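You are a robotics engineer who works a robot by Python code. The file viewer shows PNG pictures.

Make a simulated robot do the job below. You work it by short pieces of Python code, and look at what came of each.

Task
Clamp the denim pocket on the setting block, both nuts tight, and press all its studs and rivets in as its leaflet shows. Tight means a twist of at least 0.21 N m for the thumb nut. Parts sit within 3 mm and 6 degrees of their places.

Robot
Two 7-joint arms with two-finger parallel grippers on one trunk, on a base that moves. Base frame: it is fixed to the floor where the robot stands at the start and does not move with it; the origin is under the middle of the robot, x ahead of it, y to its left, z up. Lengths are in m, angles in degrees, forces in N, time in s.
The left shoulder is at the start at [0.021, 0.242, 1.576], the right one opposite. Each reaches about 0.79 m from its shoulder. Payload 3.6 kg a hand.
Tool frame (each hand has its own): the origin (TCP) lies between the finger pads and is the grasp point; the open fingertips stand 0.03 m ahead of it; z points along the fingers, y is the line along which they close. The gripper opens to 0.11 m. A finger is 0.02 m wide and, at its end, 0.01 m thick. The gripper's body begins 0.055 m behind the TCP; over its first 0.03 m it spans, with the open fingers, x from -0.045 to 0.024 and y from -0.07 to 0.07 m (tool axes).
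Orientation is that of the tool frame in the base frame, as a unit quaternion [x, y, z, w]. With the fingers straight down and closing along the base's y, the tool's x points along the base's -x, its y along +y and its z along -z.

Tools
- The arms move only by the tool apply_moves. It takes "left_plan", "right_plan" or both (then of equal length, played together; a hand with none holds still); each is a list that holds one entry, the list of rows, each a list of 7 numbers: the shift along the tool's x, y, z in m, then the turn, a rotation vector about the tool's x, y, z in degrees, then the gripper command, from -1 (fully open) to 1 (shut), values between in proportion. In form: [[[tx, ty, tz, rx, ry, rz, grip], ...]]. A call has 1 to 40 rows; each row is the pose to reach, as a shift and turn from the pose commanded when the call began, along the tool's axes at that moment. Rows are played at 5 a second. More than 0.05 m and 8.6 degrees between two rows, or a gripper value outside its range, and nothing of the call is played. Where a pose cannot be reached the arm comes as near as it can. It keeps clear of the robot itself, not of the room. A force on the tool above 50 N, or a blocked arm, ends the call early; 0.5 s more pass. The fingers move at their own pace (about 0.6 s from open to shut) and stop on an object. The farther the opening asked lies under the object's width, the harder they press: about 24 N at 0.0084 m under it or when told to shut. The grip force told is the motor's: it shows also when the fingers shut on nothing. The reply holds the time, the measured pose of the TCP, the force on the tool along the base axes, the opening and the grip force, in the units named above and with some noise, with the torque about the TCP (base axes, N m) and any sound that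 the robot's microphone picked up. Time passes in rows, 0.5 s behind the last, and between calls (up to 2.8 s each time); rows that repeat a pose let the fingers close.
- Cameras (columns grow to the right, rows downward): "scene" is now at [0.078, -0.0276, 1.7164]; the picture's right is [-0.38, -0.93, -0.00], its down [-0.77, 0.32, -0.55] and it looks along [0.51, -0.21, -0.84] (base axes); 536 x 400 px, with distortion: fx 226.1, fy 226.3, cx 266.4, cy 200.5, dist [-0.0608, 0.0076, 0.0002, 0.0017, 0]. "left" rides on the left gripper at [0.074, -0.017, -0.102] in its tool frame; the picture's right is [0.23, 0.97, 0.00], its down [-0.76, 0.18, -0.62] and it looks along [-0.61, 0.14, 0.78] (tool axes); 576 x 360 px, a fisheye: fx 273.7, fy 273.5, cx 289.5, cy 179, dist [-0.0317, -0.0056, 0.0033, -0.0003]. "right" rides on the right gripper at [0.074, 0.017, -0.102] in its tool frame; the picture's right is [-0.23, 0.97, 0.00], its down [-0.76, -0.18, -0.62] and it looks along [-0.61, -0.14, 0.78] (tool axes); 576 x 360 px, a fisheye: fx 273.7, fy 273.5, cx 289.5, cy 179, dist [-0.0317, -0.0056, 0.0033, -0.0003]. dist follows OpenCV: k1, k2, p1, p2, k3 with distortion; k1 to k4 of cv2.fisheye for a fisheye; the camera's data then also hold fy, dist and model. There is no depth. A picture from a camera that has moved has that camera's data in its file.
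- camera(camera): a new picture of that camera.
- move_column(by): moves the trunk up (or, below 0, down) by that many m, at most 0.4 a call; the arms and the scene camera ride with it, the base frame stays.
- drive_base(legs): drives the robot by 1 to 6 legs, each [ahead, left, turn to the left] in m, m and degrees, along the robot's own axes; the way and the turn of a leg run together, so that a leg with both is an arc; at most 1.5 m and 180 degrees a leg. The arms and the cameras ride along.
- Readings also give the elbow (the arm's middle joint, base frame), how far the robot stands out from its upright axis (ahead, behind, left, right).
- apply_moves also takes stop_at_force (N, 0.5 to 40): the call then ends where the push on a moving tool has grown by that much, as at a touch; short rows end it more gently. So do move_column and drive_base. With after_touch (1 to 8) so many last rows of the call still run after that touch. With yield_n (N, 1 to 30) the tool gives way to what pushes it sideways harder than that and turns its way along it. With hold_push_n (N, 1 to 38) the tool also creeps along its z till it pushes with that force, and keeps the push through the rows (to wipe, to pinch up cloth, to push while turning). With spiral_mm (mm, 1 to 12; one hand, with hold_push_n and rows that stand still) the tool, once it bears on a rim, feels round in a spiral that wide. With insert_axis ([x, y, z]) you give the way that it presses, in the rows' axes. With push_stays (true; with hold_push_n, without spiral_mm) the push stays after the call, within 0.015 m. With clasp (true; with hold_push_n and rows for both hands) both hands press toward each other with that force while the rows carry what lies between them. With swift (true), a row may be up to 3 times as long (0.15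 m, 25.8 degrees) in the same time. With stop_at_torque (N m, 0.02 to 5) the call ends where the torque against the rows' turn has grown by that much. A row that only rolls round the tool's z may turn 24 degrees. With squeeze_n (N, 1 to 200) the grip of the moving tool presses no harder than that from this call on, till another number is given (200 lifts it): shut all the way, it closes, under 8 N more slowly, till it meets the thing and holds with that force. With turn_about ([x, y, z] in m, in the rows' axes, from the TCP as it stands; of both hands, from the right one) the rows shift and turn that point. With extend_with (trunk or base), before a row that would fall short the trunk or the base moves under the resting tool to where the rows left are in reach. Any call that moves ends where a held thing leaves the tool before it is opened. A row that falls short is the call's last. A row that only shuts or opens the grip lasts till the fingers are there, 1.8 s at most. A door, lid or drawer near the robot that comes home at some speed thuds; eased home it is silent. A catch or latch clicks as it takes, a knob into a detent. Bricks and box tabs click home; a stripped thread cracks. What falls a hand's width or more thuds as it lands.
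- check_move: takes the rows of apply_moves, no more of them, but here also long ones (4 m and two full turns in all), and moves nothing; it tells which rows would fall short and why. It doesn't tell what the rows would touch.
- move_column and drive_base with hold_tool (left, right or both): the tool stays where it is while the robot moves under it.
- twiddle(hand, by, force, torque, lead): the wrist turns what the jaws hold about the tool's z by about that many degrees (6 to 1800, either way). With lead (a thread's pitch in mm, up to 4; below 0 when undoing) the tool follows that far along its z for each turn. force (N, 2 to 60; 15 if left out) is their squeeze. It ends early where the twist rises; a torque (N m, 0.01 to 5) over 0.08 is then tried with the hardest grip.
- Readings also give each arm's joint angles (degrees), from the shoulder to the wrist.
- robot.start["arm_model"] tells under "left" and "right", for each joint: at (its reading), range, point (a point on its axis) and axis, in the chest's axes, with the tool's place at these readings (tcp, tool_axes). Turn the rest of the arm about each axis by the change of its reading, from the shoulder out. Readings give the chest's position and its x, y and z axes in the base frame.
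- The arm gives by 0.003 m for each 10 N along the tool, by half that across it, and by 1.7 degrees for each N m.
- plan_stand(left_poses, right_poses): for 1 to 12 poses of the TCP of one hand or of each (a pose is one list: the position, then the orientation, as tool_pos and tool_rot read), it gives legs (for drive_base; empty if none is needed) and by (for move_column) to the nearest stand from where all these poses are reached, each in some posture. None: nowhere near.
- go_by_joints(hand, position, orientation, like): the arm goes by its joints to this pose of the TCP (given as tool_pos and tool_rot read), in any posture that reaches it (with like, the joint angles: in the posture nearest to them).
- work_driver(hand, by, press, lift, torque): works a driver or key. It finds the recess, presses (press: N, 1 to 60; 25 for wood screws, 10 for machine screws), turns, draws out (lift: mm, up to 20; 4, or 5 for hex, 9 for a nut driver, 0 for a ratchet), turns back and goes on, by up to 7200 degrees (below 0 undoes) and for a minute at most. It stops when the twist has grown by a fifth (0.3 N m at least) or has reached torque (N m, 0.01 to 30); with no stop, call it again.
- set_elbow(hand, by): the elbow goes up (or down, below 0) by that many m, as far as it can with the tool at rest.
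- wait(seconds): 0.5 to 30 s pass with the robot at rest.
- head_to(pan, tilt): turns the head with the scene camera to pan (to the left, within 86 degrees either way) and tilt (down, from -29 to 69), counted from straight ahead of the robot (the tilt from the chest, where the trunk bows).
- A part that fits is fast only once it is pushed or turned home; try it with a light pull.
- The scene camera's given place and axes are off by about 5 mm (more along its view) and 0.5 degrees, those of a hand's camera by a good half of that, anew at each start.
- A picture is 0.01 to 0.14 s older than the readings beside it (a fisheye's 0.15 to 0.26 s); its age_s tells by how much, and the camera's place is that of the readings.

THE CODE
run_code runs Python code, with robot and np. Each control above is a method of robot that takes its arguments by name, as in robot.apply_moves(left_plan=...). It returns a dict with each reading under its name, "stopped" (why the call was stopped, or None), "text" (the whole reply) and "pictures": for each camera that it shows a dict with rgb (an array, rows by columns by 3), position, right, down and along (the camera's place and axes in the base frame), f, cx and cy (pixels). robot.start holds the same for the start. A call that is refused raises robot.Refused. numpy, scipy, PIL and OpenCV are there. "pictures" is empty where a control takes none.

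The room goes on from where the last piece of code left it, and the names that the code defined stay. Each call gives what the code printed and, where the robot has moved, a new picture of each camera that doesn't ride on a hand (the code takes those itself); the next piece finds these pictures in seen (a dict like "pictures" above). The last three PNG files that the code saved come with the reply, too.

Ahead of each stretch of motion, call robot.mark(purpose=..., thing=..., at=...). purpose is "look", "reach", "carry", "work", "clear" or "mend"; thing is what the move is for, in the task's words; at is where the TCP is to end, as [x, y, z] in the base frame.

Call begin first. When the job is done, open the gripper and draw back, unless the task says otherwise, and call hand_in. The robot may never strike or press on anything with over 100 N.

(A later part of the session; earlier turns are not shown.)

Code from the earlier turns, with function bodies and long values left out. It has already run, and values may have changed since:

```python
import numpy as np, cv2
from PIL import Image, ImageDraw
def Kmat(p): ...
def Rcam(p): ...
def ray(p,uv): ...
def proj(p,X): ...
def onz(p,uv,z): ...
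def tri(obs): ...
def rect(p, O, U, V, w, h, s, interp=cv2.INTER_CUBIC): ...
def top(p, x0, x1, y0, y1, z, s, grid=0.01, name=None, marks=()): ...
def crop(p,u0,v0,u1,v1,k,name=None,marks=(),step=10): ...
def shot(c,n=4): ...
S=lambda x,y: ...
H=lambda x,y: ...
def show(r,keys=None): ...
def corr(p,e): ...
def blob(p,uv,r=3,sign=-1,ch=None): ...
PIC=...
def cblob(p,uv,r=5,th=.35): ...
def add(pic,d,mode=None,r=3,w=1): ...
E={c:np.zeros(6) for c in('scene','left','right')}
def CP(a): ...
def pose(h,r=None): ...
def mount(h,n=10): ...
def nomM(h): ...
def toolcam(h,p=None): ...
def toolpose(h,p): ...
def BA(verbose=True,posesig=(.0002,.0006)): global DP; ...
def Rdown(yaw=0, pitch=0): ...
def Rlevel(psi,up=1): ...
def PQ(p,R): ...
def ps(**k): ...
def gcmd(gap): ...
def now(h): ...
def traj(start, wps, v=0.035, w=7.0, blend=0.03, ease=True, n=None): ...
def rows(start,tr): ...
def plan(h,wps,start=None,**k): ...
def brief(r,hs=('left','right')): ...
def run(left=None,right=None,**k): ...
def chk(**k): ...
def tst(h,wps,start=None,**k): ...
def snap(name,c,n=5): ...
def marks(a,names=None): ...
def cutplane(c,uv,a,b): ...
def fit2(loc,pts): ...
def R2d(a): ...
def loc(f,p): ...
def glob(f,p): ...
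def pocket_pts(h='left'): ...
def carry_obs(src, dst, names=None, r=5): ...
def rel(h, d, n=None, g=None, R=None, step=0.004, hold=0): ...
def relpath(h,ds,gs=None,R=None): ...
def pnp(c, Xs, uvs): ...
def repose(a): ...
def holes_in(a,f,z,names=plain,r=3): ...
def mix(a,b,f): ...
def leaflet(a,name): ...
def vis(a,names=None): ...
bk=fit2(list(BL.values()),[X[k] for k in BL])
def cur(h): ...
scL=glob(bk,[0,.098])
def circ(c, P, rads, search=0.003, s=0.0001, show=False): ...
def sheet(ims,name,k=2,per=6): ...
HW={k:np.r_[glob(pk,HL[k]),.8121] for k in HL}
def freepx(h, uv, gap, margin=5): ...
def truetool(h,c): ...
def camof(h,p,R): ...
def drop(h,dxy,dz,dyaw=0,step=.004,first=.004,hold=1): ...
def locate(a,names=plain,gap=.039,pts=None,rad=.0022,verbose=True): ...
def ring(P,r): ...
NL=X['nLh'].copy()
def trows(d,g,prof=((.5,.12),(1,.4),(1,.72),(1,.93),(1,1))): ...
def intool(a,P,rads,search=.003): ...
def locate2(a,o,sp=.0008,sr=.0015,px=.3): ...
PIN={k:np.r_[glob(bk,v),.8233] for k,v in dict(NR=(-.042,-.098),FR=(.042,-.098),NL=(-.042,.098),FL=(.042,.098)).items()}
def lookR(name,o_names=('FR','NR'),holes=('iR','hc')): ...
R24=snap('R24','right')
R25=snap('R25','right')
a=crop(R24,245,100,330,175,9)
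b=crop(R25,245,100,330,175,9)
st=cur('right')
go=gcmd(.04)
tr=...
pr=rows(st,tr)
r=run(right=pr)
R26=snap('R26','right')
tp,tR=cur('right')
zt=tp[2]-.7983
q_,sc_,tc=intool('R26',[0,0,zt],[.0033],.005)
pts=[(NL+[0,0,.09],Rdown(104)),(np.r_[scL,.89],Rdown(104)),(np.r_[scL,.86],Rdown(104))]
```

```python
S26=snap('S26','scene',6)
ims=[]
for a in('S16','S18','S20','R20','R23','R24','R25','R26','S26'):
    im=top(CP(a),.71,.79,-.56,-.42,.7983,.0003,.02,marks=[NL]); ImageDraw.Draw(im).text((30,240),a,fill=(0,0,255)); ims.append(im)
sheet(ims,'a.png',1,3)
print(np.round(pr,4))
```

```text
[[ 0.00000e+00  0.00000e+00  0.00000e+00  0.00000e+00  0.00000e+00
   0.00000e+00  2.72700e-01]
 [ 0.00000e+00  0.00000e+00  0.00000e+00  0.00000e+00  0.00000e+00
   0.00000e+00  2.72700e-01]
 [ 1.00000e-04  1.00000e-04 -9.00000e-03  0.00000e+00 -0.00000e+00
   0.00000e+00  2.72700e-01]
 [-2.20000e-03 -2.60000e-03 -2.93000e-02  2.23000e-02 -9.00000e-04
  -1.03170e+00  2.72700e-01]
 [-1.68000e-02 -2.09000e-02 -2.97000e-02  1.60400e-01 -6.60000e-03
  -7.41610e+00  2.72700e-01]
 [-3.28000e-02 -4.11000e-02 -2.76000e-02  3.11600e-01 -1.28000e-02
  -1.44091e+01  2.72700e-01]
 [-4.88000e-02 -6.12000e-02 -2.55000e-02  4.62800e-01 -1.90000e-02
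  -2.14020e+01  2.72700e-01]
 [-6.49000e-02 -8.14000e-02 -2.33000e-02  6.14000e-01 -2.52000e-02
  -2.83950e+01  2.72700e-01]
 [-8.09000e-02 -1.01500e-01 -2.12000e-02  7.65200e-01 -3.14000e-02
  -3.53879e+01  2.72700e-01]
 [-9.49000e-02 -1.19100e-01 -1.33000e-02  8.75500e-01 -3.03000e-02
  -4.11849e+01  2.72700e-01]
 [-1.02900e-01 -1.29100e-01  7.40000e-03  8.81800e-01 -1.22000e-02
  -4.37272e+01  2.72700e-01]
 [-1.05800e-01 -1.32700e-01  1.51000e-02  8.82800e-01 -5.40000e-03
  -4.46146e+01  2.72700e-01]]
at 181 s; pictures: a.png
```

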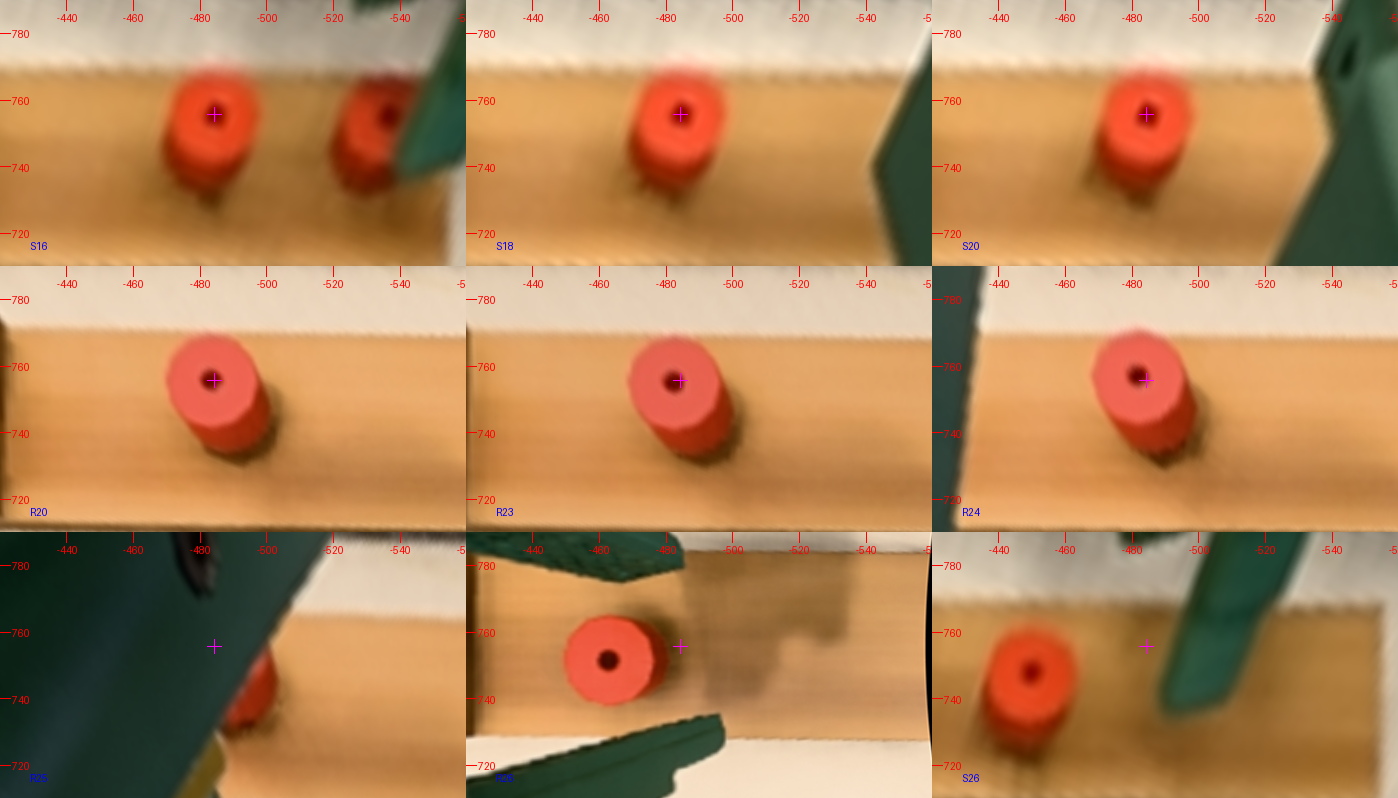

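```python
R27=snap('R27','right'); S27=snap('S27','scene',6)
ims=[]
for a in('R27','S27'):
    im=top(CP(a),.715,.785,-.50,-.41,.7983,.00012,.01,marks=[NL]); ims.append(im)
sheet(ims,'a.png',1,3)
b=circ(CP('R27'),[.748,-.45,.7983],[.0033],.006); b2=circ(CP('S27'),[.748,-.45,.7983],[.0033],.006); print(b,b2,tri([(CP('R27'),proj(CP('R27'),b[1])),(CP('S27'),proj(CP('S27'),b2[1]))]))
```

```text
(np.float32(0.92424273), array([ 0.7459, -0.4537,  0.7983]), 0.0033) (np.float32(1.7337298), array([ 0.7482, -0.4495,  0.7983]), 0.0033) (array([ 0.74698495, -0.45089425,  0.79735429]), [array([-1.9,  2.6]), array([0.9, 0.6])])
at 181 s; pictures: a.png
```

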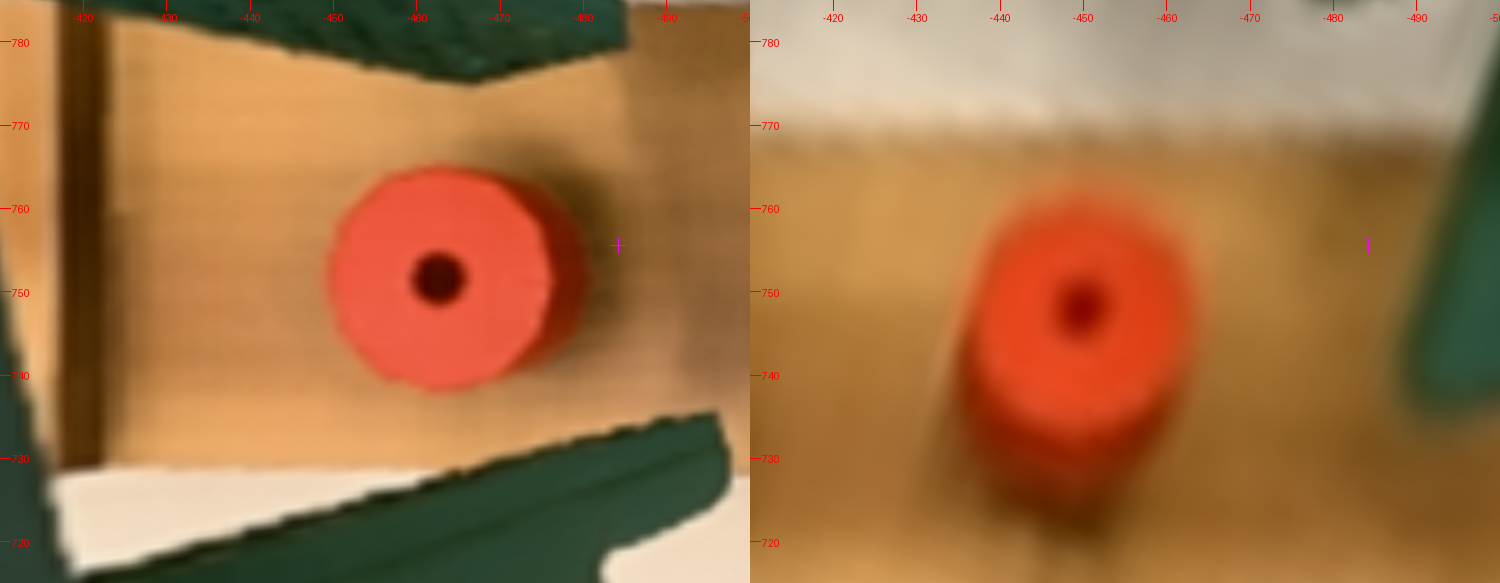

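```python
print(R27['age_s'],S27['age_s'])
r=robot.wait(seconds=.7); brief(r,['right'])
R28=snap('R28','right'); S28=snap('S28','scene',6)
sheet([top(CP(a),.70,.79,-.50,-.38,.7983,.00015,.01,marks=[NL]) for a in('R28','S28')],'a.png',1,3); crop(R28,200,80,400,240,6,'b.png')
```

```text
0.208 0.137
t 182.1 stopped: None
  right [ 754.2 -487.2  840.5] rot [ -0.16   0.41 103.16] F [-0.3, 0.7, 1.1] T [-0.01, -0.03, -0.02] gap 0.0403 0.0 J [120.0, 31.4, -90.7, 91.2, 133.7, -114.1, -6.0] el [0.5854, -0.7221, 1.0147]
at 182 s; pictures: scene, a.png, b.png
```

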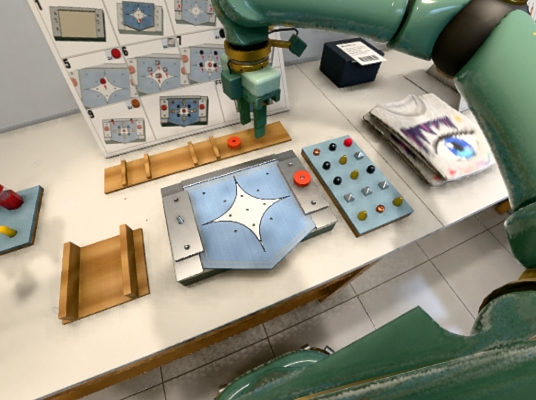

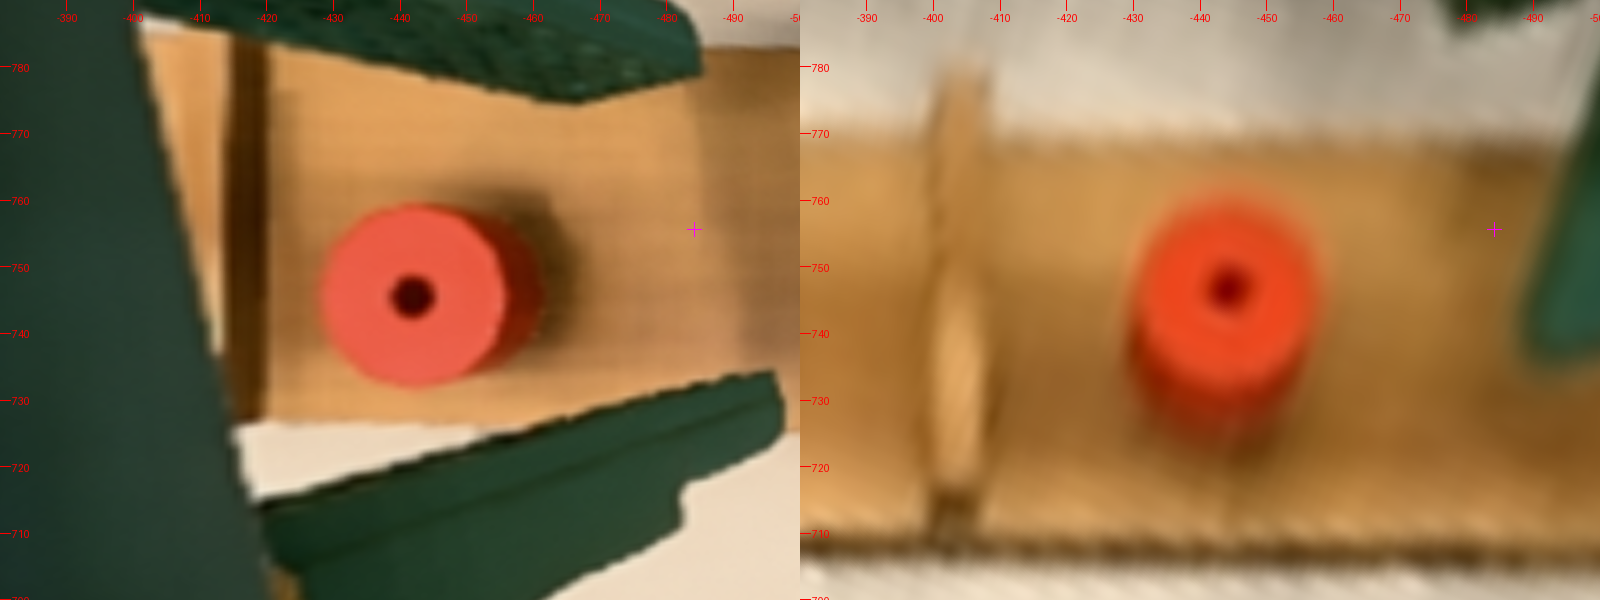

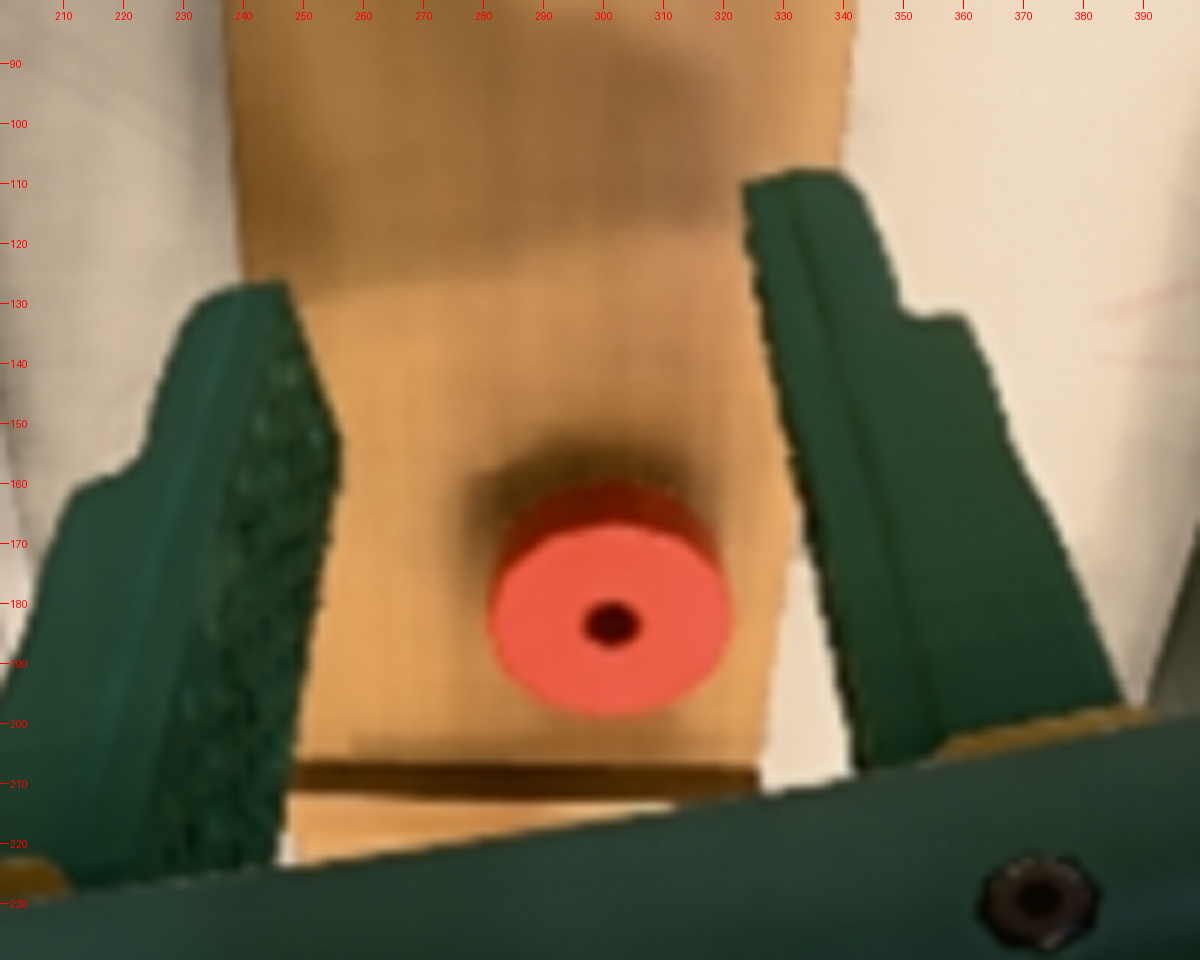

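```python
tp,tR=cur('right'); zt=tp[2]-.7983+.001
g0_=tR.inv().apply(np.array([.7455,-.442,.7983])-tp); g0_[2]=zt
q_,sc_,tc=intool('R28',g0_,[.0033],.004); print(q_*1e3,sc_,circ(tc,q_,[.0133,.0136,.0139]))
robot.mark(purpose='reach',thing='left thumb nut',at=[.7462,-.4435,.8205])
d=q_-[0,0,.0225]
pr=[[float(d[0]*a),float(d[1]*a),float(d[2]*b),0,0,float(-.8*a),gcmd(.04)] for a,b in((.2,0),(.6,0),(.92,.1),(1,.4),(1,.72),(1,.93),(1,1))]
r=run(right=pr,stop_at_force=None) if False else run(right=pr)
R29=snap('R29','right'); q_,sc_,tc=intool('R29',[0,0,.0225],[.0033],.005); print(q_*1e3,sc_,circ(tc,q_,[.0133,.0136,.0139]))
crop(R29,220,80,360,200,7,'a.png',marks=[proj(tc,q_),proj(tc,[0,0,.0225])])
```

```text
[-47.23723199  -1.79299358  42.9128186 ] 3.299546 (np.float32(2.1616237), array([-0.04733723, -0.00199299,  0.04291282]), 0.0139)
t 183.7 stopped: None
  right [ 747.4 -440.4  820.8] rot [-6.0000e-02  4.5000e-01  1.0361e+02] F [0.7, -0.1, 0.3] T [0.02, 0.01, -0.05] gap 0.0403 0.1 J [118.1, 25.2, -91.5, 90.5, 130.8, -111.1, -2.6] el [0.5994, -0.6941, 1.0046]
  > right joints allow a turn about the tool's z of: [210.0, -200.0]
[ 1.2  0.8 22.5] 2.1431665 (np.float32(2.16431), array([0.0012, 0.0007, 0.0225]), 0.0136)
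at 184 s; pictures: scene, a.png
```

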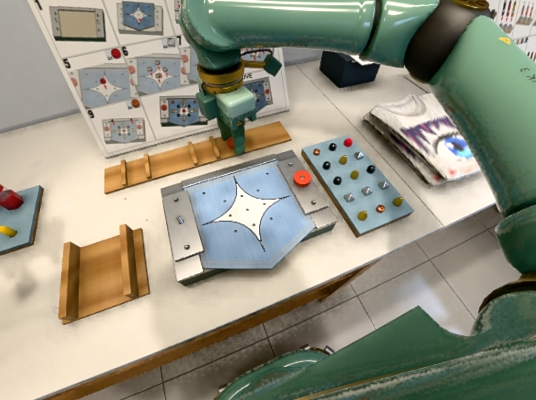

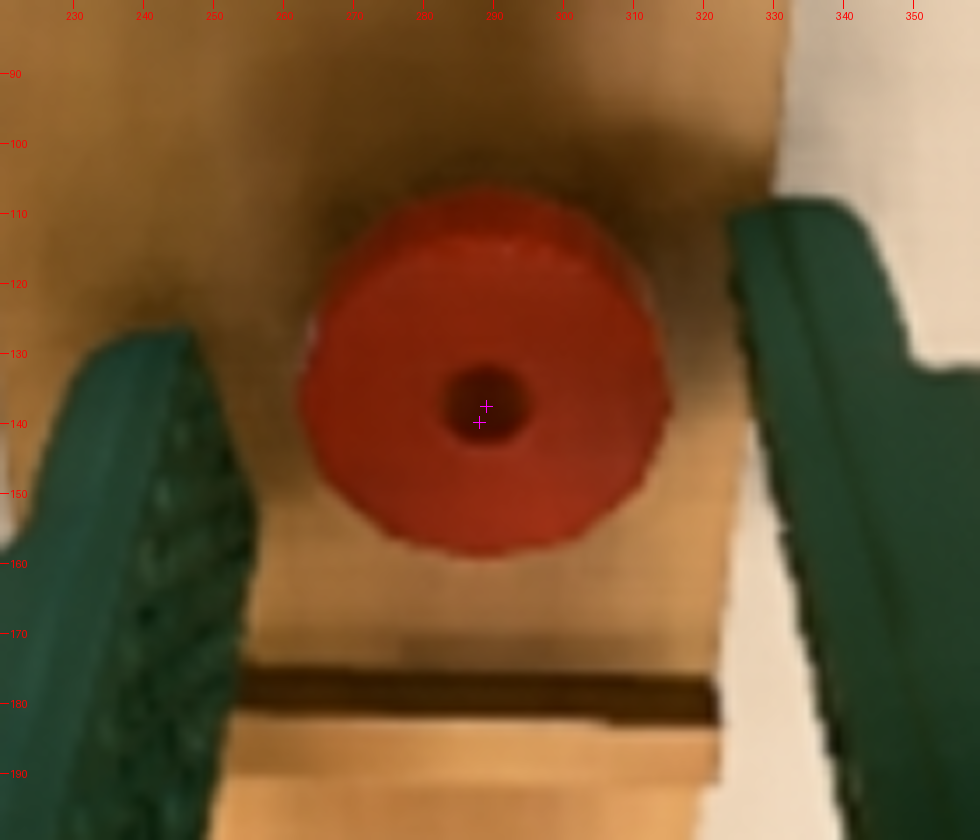

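```python
r=run(right=[[.002,.0008,0,0,0,0,gcmd(.034)],[.002,.0008,0,0,0,0,1],[.002,.0008,0,0,0,0,1]])
st=cur('right')
robot.mark(purpose='carry',thing='left thumb nut',at=list(np.r_[scL,.861]))
pr=plan('right',[(st[0]+[0,0,.045],),(np.r_[scL,.893]+[.03,-.02,0],),(np.r_[scL,.89]+[0,.001,0],),(np.r_[scL,.877]+[0,.001,0],Rdown(104))],start=st,v=.03,blend=.02)
chk(right=pr); r=run(right=pr)
R30=snap('R30','right'); S30=snap('S30','scene',6)
q_,sc_,tc=intool('R30',[0,0,.0225],[.0033]); print(q_*1e3,sc_)
p,R=cur('right'); cc=camof('right',p,R)
crop(R30,170,0,410,200,6,'a.png',marks=[proj(cc,v) for v in list(HW.values())+list(PIN.values())]+[proj(tc,q_)]); crop(S30,150,180,210,260,14,'c.png')
```

```text
t 184.6 stopped: None
  right [ 746.6 -443.2  818.9] rot [-9.000e-02  3.500e-01  1.041e+02] F [0.2, -0.4, 0.2] T [0.04, 0.04, 0.01] gap 0.0263 23.9 J [117.9, 25.7, -91.4, 90.9, 130.7, -111.1, -3.1] el [0.5995, -0.6924, 1.0021]
  > right joints allow a turn about the tool's z of: [210.0, -200.0]
every row is in reach
t 187.2 stopped: None
  right [ 590.1 -311.1  876.7] rot [ 7.0000e-02 -1.3000e-01  1.0357e+02] F [-0.5, -0.6, 0.3] T [-0.01, 0.02, 0.01] gap 0.0263 24.0 J [132.6, 8.9, -92.1, 107.6, 141.3, -102.5, 25.7] el [0.6011, -0.6017, 1.082]
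  > right joints allow a turn about the tool's z of: [180.0, -240.0]
[-1.4 -0.6 22.5] 2.1804147
at 187 s; pictures: scene, a.png, c.png
```

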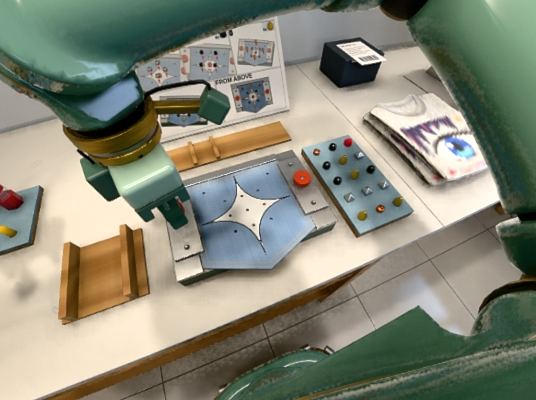

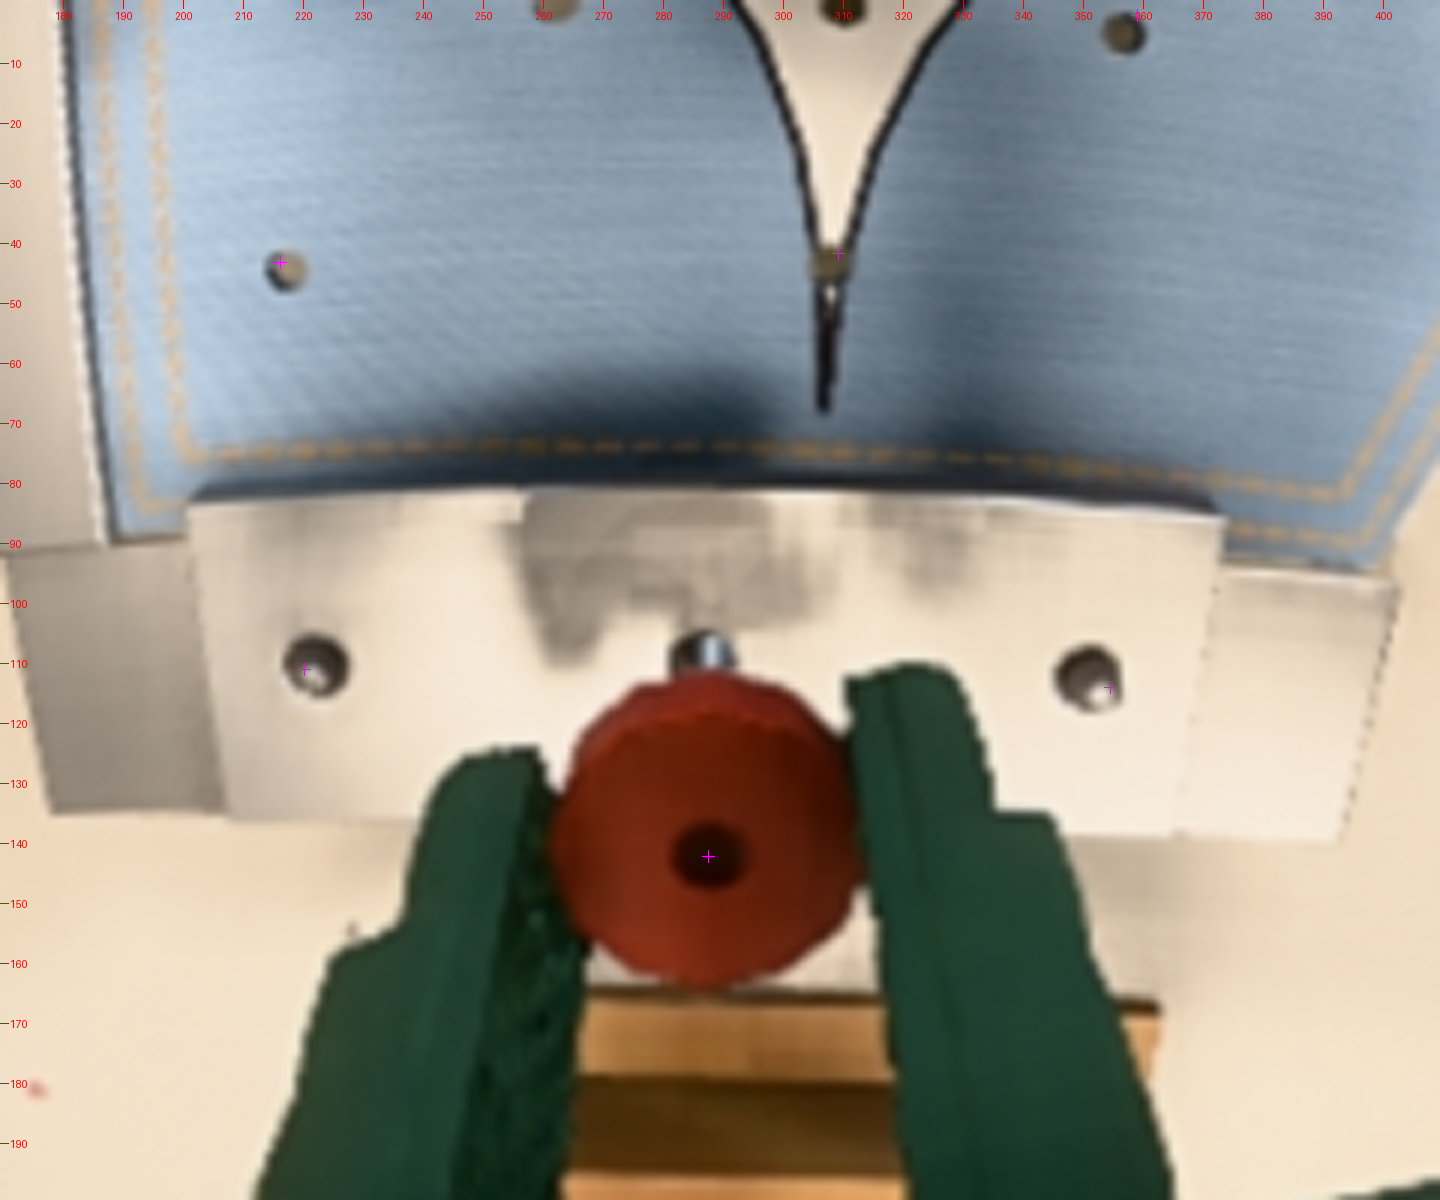

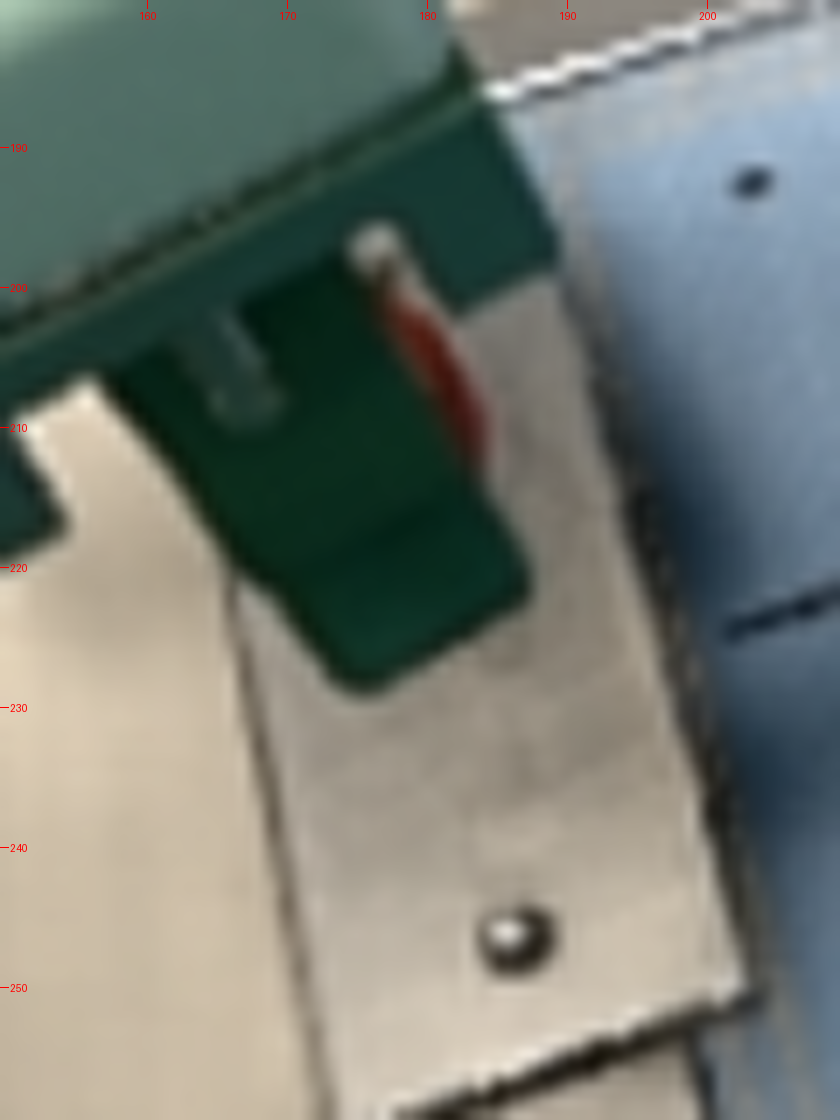

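```python
def nutR(a,z=.0225):
    tc=corr(toolcam('right',PIC[a][1]),E['right']); return circ(tc,[0,0,z],np.arange(.0130,.0146,.0001),.002)
print(nutR('R19'),nutR('R30'))
o=[(PIN['FL'],(221.8,113.2)),(PIN['NL'],(353,115.8))]+[(HW[k],proj(cc,circ(cc,HW[k],[.0021])[1])) for k in('rL','dNL')]+[(HW['oL'],(307.8,43.4))]
print([x[1] for x in o])
p,R,cc=locate2('R30',o,sp=.0015)
for z in(.0225,.021):
    q_,sc_,tc=intool('R30',[0,0,z],[.0033]); print(q_*1e3,(loc(bk,p+R.apply(q_+[0,0,.017]))*1e3).round(1),p)
```

```text
(np.float32(2.7876635), array([ 0.0005, -0.0003,  0.0225]), np.float64(0.013599999999999996)) (np.float32(2.3947577), array([-0.0014, -0.0007,  0.0225]), np.float64(0.013899999999999994))
[(221.8, 113.2), (353, 115.8), array([220.32774149,  43.29890838]), array([358.61456536,   2.41167555]), (307.8, 43.4)]
locate 5 [ 0.1 -1.3  1.6] [-0.01 -0.02  0.  ] res [-0.6 -1.4  0.9 -0.9 -3.2  1.4 -0.1  1.7  1.4  0. ]
[-1.4 -0.6 22.5] [ -0.3 100.6] [ 0.59019674 -0.31285034  0.87830134]
[-0.6 -0.3 21. ] [-0.4 99.7] [ 0.59019674 -0.31285034  0.87830134]
at 187 s; pictures: none, as the robot has not moved
```

```python
o=[(PIN['FL'],(221.8,113.2)),(PIN['NL'],(353,115.8)),(HW['rL'],(217,44.3)),(HW['dNL'],(356.8,5)),(HW['oL'],(307.8,43.4))]
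p,R,cc=locate2('R30',o,sp=.0015)
q_,sc_,tc=intool('R30',[0,0,.0203],[.0033]); print(q_*1e3,(loc(bk,p+R.apply(q_+[0,0,.017]))*1e3).round(1),p)
print(proj(cc,[np.r_[scL,z] for z in(.8205,.835,p[2]-.0203)]),proj(tc,q_))
```

```text
locate 5 [-0.3 -2.   2.4] [-0.02  0.   -0.04] res [-0.9 -0.9 -0.1 -0.6 -0.2  1.3  0.5 -0.1  0.5  0.8]
[-0.2 -0.2 20.3] [-0.8 98.6] [ 0.58977975 -0.31351765  0.87913652]
[[286.96011797 110.5010332 ]
 [286.73356412 120.63657551]
 [286.282454   141.3926275 ]] [287.69546426 142.41071883]
at 187 s; pictures: none, as the robot has not moved
```

```python
r=run(right=drop('right',(.0009,-.0004),.023,0,first=.001,step=.0025),stop_at_force=4); print(r['right_tool_pos'])
R31=snap('R31','right'); crop(R31,190,20,390,200,6,'a.png')
```

```text
t 188.7 stopped: stopped in row 5 (right hand): the force on the tool changed by as much as was asked; the commanded pose now lies on the row's line, as far along as the tool got
  right [ 591.3 -313.2  870.3] rot [-4.0000e-02 -2.1000e-01  1.0364e+02] F [0.4, 0.1, 0.7] T [0.03, 0.01, -0.04] gap 0.0263 24.3 J [131.8, 9.0, -92.5, 107.8, 140.1, -102.1, 25.5] el [0.6011, -0.5997, 1.0776]
  > right joints allow a turn about the tool's z of: [190.0, -240.0]
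  > stopped in row 5 (right hand): the force on the tool changed by as much as was asked; the commanded pose now lies on the row's line, as far along as the tool got
[0.5926, -0.3122, 0.8714]
at 189 s; pictures: scene, a.png
```

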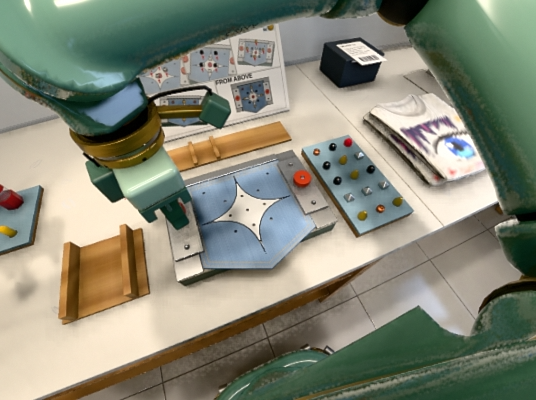

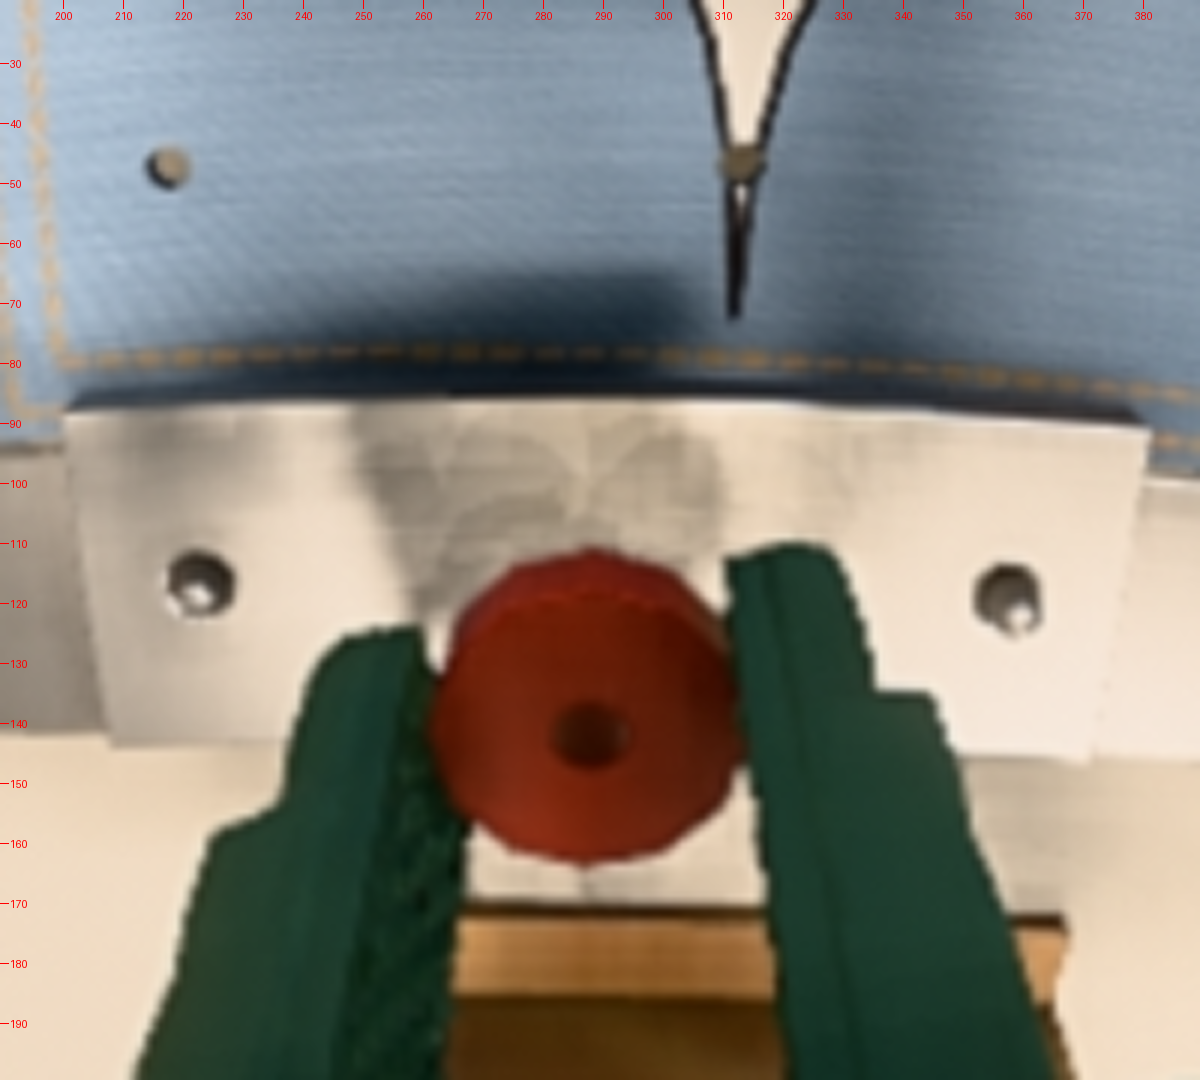

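```python
o=[(PIN['FL'],(222,118.8)),(PIN['NL'],(359.2,122.2)),(HW['rL'],(217.5,47.2)),(HW['oL'],(313,46.5))]
p,R,cc=locate2('R31',o,sp=.0015)
q_,sc_,tc=intool('R31',[0,0,.0203],[.0033]); print(q_*1e3,(loc(bk,p+R.apply(q_+[0,0,.017]))*1e3).round(1),p)
print(proj(cc,[np.r_[scL,z] for z in(.8205,.835,p[2]-.0203)]),proj(tc,q_))
```

```text
locate 4 [ 0.2 -0.9 -0.3] [-0.01 -0.01  0.01] res [-0.3 -0.7  0.2 -0.6 -0.3  0.7  0.5  0.5]
[-0.2 -0.1 20.3] [ 1.5 98.6] [ 0.5921197  -0.31362961  0.87052399]
[[290.77703612 116.43727712]
 [290.82865831 127.62176737]
 [290.8903706  141.57731899]] [287.88519944 142.37321521]
at 189 s; pictures: none, as the robot has not moved
```

```python
pr=relpath('right',[[-.0013,-.0004,.0003],[-.0013,-.0004,0]])+drop('right',(-.0013,-.0004),.015,0,first=.0015,step=.0025)
r=run(right=pr,stop_at_force=4); print(r['right_tool_pos'])
R32=snap('R32','right'); crop(R32,190,20,390,200,6,'a.png')
```

```text
t 191.2 stopped: stopped in row 10 (right hand): the force on the tool changed by as much as was asked; the commanded pose now lies on the row's line, as far along as the tool got
  right [ 591.  -312.1  858. ] rot [ 1.0000e-02 -2.3000e-01  1.0363e+02] F [-0.3, 3.2, -0.9] T [0.07, -0.03, 0.02] gap 0.0263 23.8 J [130.4, 9.0, -93.2, 108.7, 138.0, -101.0, 25.8] el [0.6027, -0.6016, 1.0698]
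  > right joints allow a turn about the tool's z of: [190.0, -240.0]
  > stopped in row 10 (right hand): the force on the tool changed by as much as was asked; the commanded pose now lies on the row's line, as far along as the tool got
[0.5907, -0.3114, 0.8595]
at 191 s; pictures: scene, a.png
```

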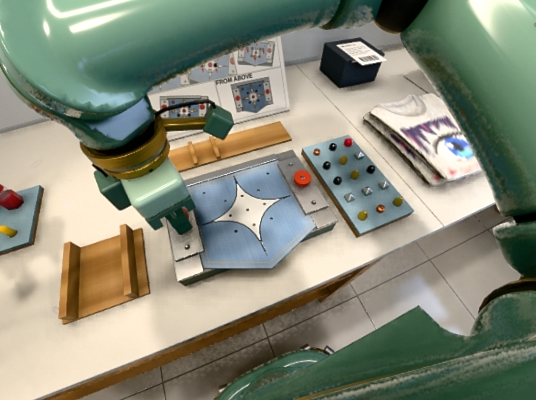

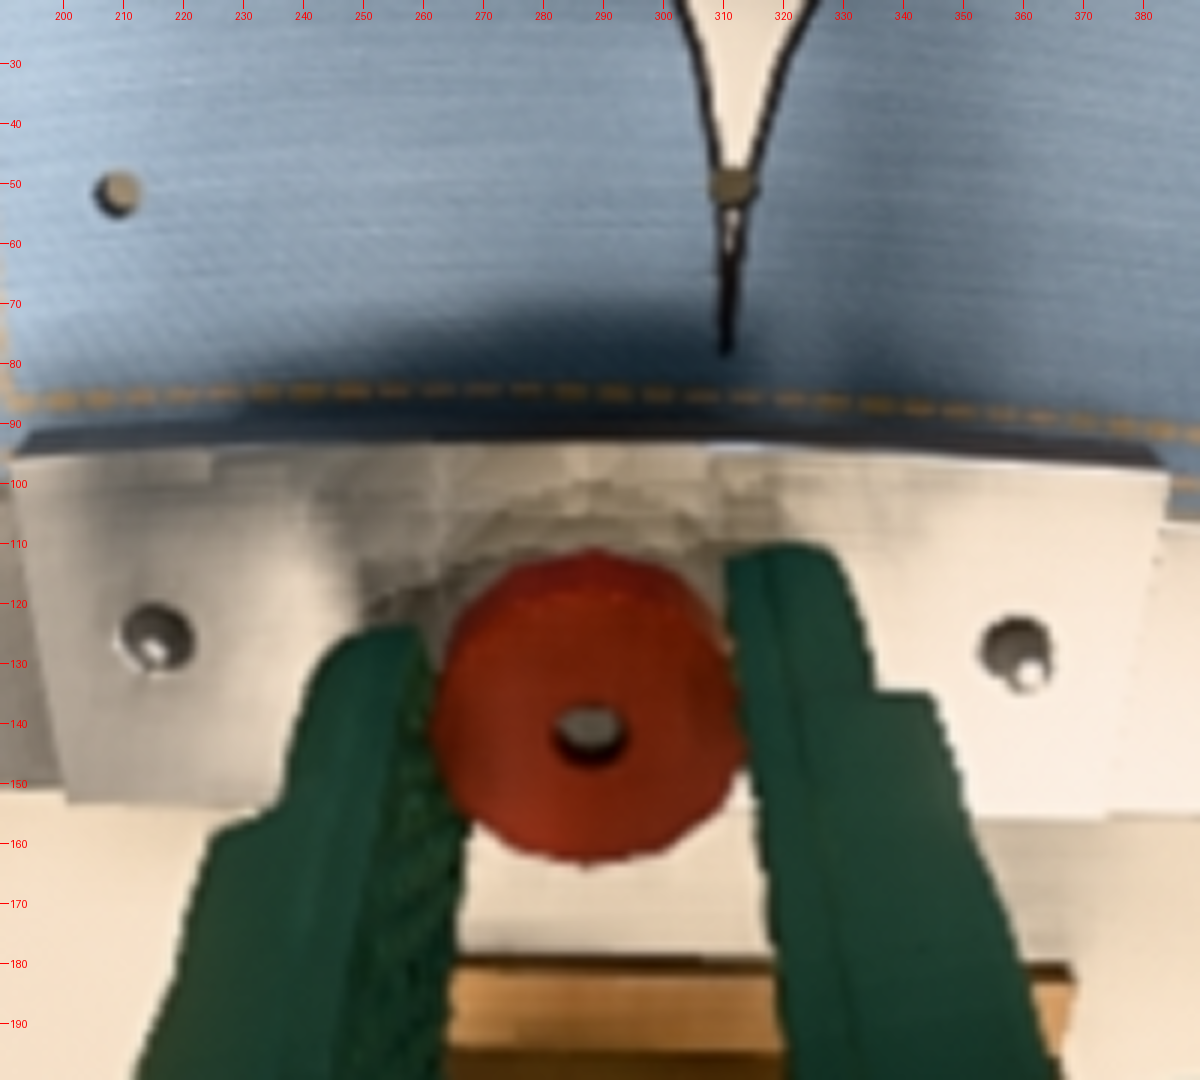

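```python
robot.mark(purpose='work',thing='left thumb nut',at=list(np.r_[scL,.855]))
def sweep(total,rate=22):
    n=int(np.ceil(abs(total)/rate))+1; u=np.arange(1,n+1)/n; a=1/n; vm=1/(1-a)
    return total*np.where(u<a+1e-9,vm*u*u/(2*a),np.where(u>1-a-1e-9,1-vm*(1-u)**2/(2*a),vm*(u-a/2)))
R_=cur('right')[1]; d=R_.inv().apply([0,.0002,0])
r=run(right=[[float(d[0]),float(d[1]),0,0,0,float(a),1] for a in sweep(180,20)],hold_push_n=3,stop_at_torque=.15); print(r['right_tool_pos'])
R33=snap('R33','right'); crop(R33,190,60,390,200,6,'a.png')
```

```text
t 193.6 stopped: None
  right [ 591.1 -315.1  858.2] rot [  0.2    0.22 -76.51] F [1.0, -3.6, 2.6] T [-0.07, 0.03, 0.0] gap 0.0263 24.0 J [167.6, -5.4, -127.8, 108.9, 162.6, -57.1, 162.3] el [0.4952, -0.5304, 1.2175]
  > right joints allow a turn about the tool's z of: [10.0, -360.0]
[0.5916, -0.315, 0.8573]
at 194 s; pictures: scene, a.png
```

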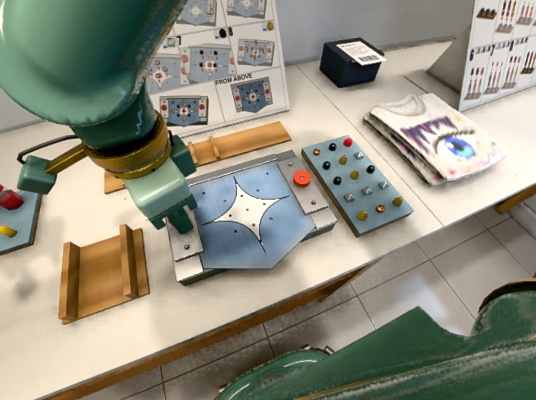

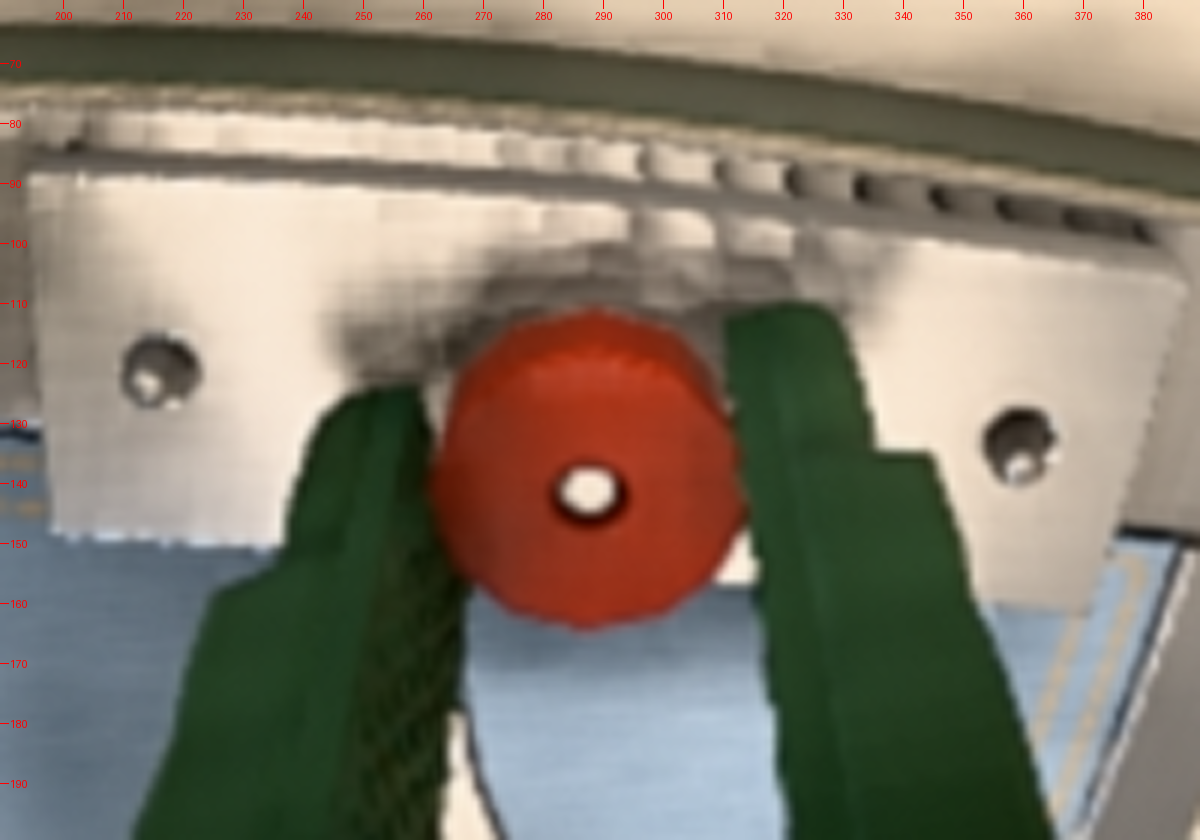

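```python
def back(deg,dxy=(0,0),dz=0):
    R_=cur('right')[1]; d=R_.inv().apply([dxy[0],dxy[1],dz]); go=gcmd(.036); sw=sweep(deg,23)
    pr=[[0,0,0,0,0,0,go]]+[[float(x) for x in d*min(1,(i+1)/4)]+[0,0,float(-a),go] for i,a in enumerate(sw)]
    return pr+[pr[-1][:6]+[1]]
def fwd(deg,rate=20,lead=.001): return [[0,0,float(a/360*lead),0,0,float(a),1] for a in sweep(deg,rate)]
pr=back(330,(-.0003,.0011)); chk(right=pr); r=run(right=pr); print(r['right_tool_pos'])
r=run(right=fwd(270),stop_at_torque=.13); print(r['right_tool_pos'])
R34=snap('R34','right'); crop(R34,190,60,390,200,6,'a.png')
```

```text
every row is in reach
t 199.0 stopped: None
  right [ 590.9 -311.9  857.8] rot [ 2.0000e-02  3.0000e-02 -1.0635e+02] F [2.6, -0.1, 0.6] T [0.02, -0.05, 0.03] gap 0.0263 24.3 J [108.5, 5.9, -72.7, 108.4, 143.0, -136.7, -100.2] el [0.618, -0.5859, 0.963]
  > right joints allow a turn about the tool's z of: [340.0, -90.0]
[0.5923, -0.3109, 0.8572]
t 202.5 stopped: None
  right [ 589.8 -311.9  857.7] rot [  0.03   0.   -16.27] F [-1.3, -1.9, 1.2] T [-0.19, 0.06, 0.01] gap 0.0263 24.8 J [149.5, 4.5, -111.4, 108.8, 144.2, -76.3, 127.1] el [0.5583, -0.5779, 1.1548]
  > right joints allow a turn about the tool's z of: [70.0, -360.0]
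[0.5904, -0.3133, 0.8553]
at 202 s; pictures: scene, a.png
```

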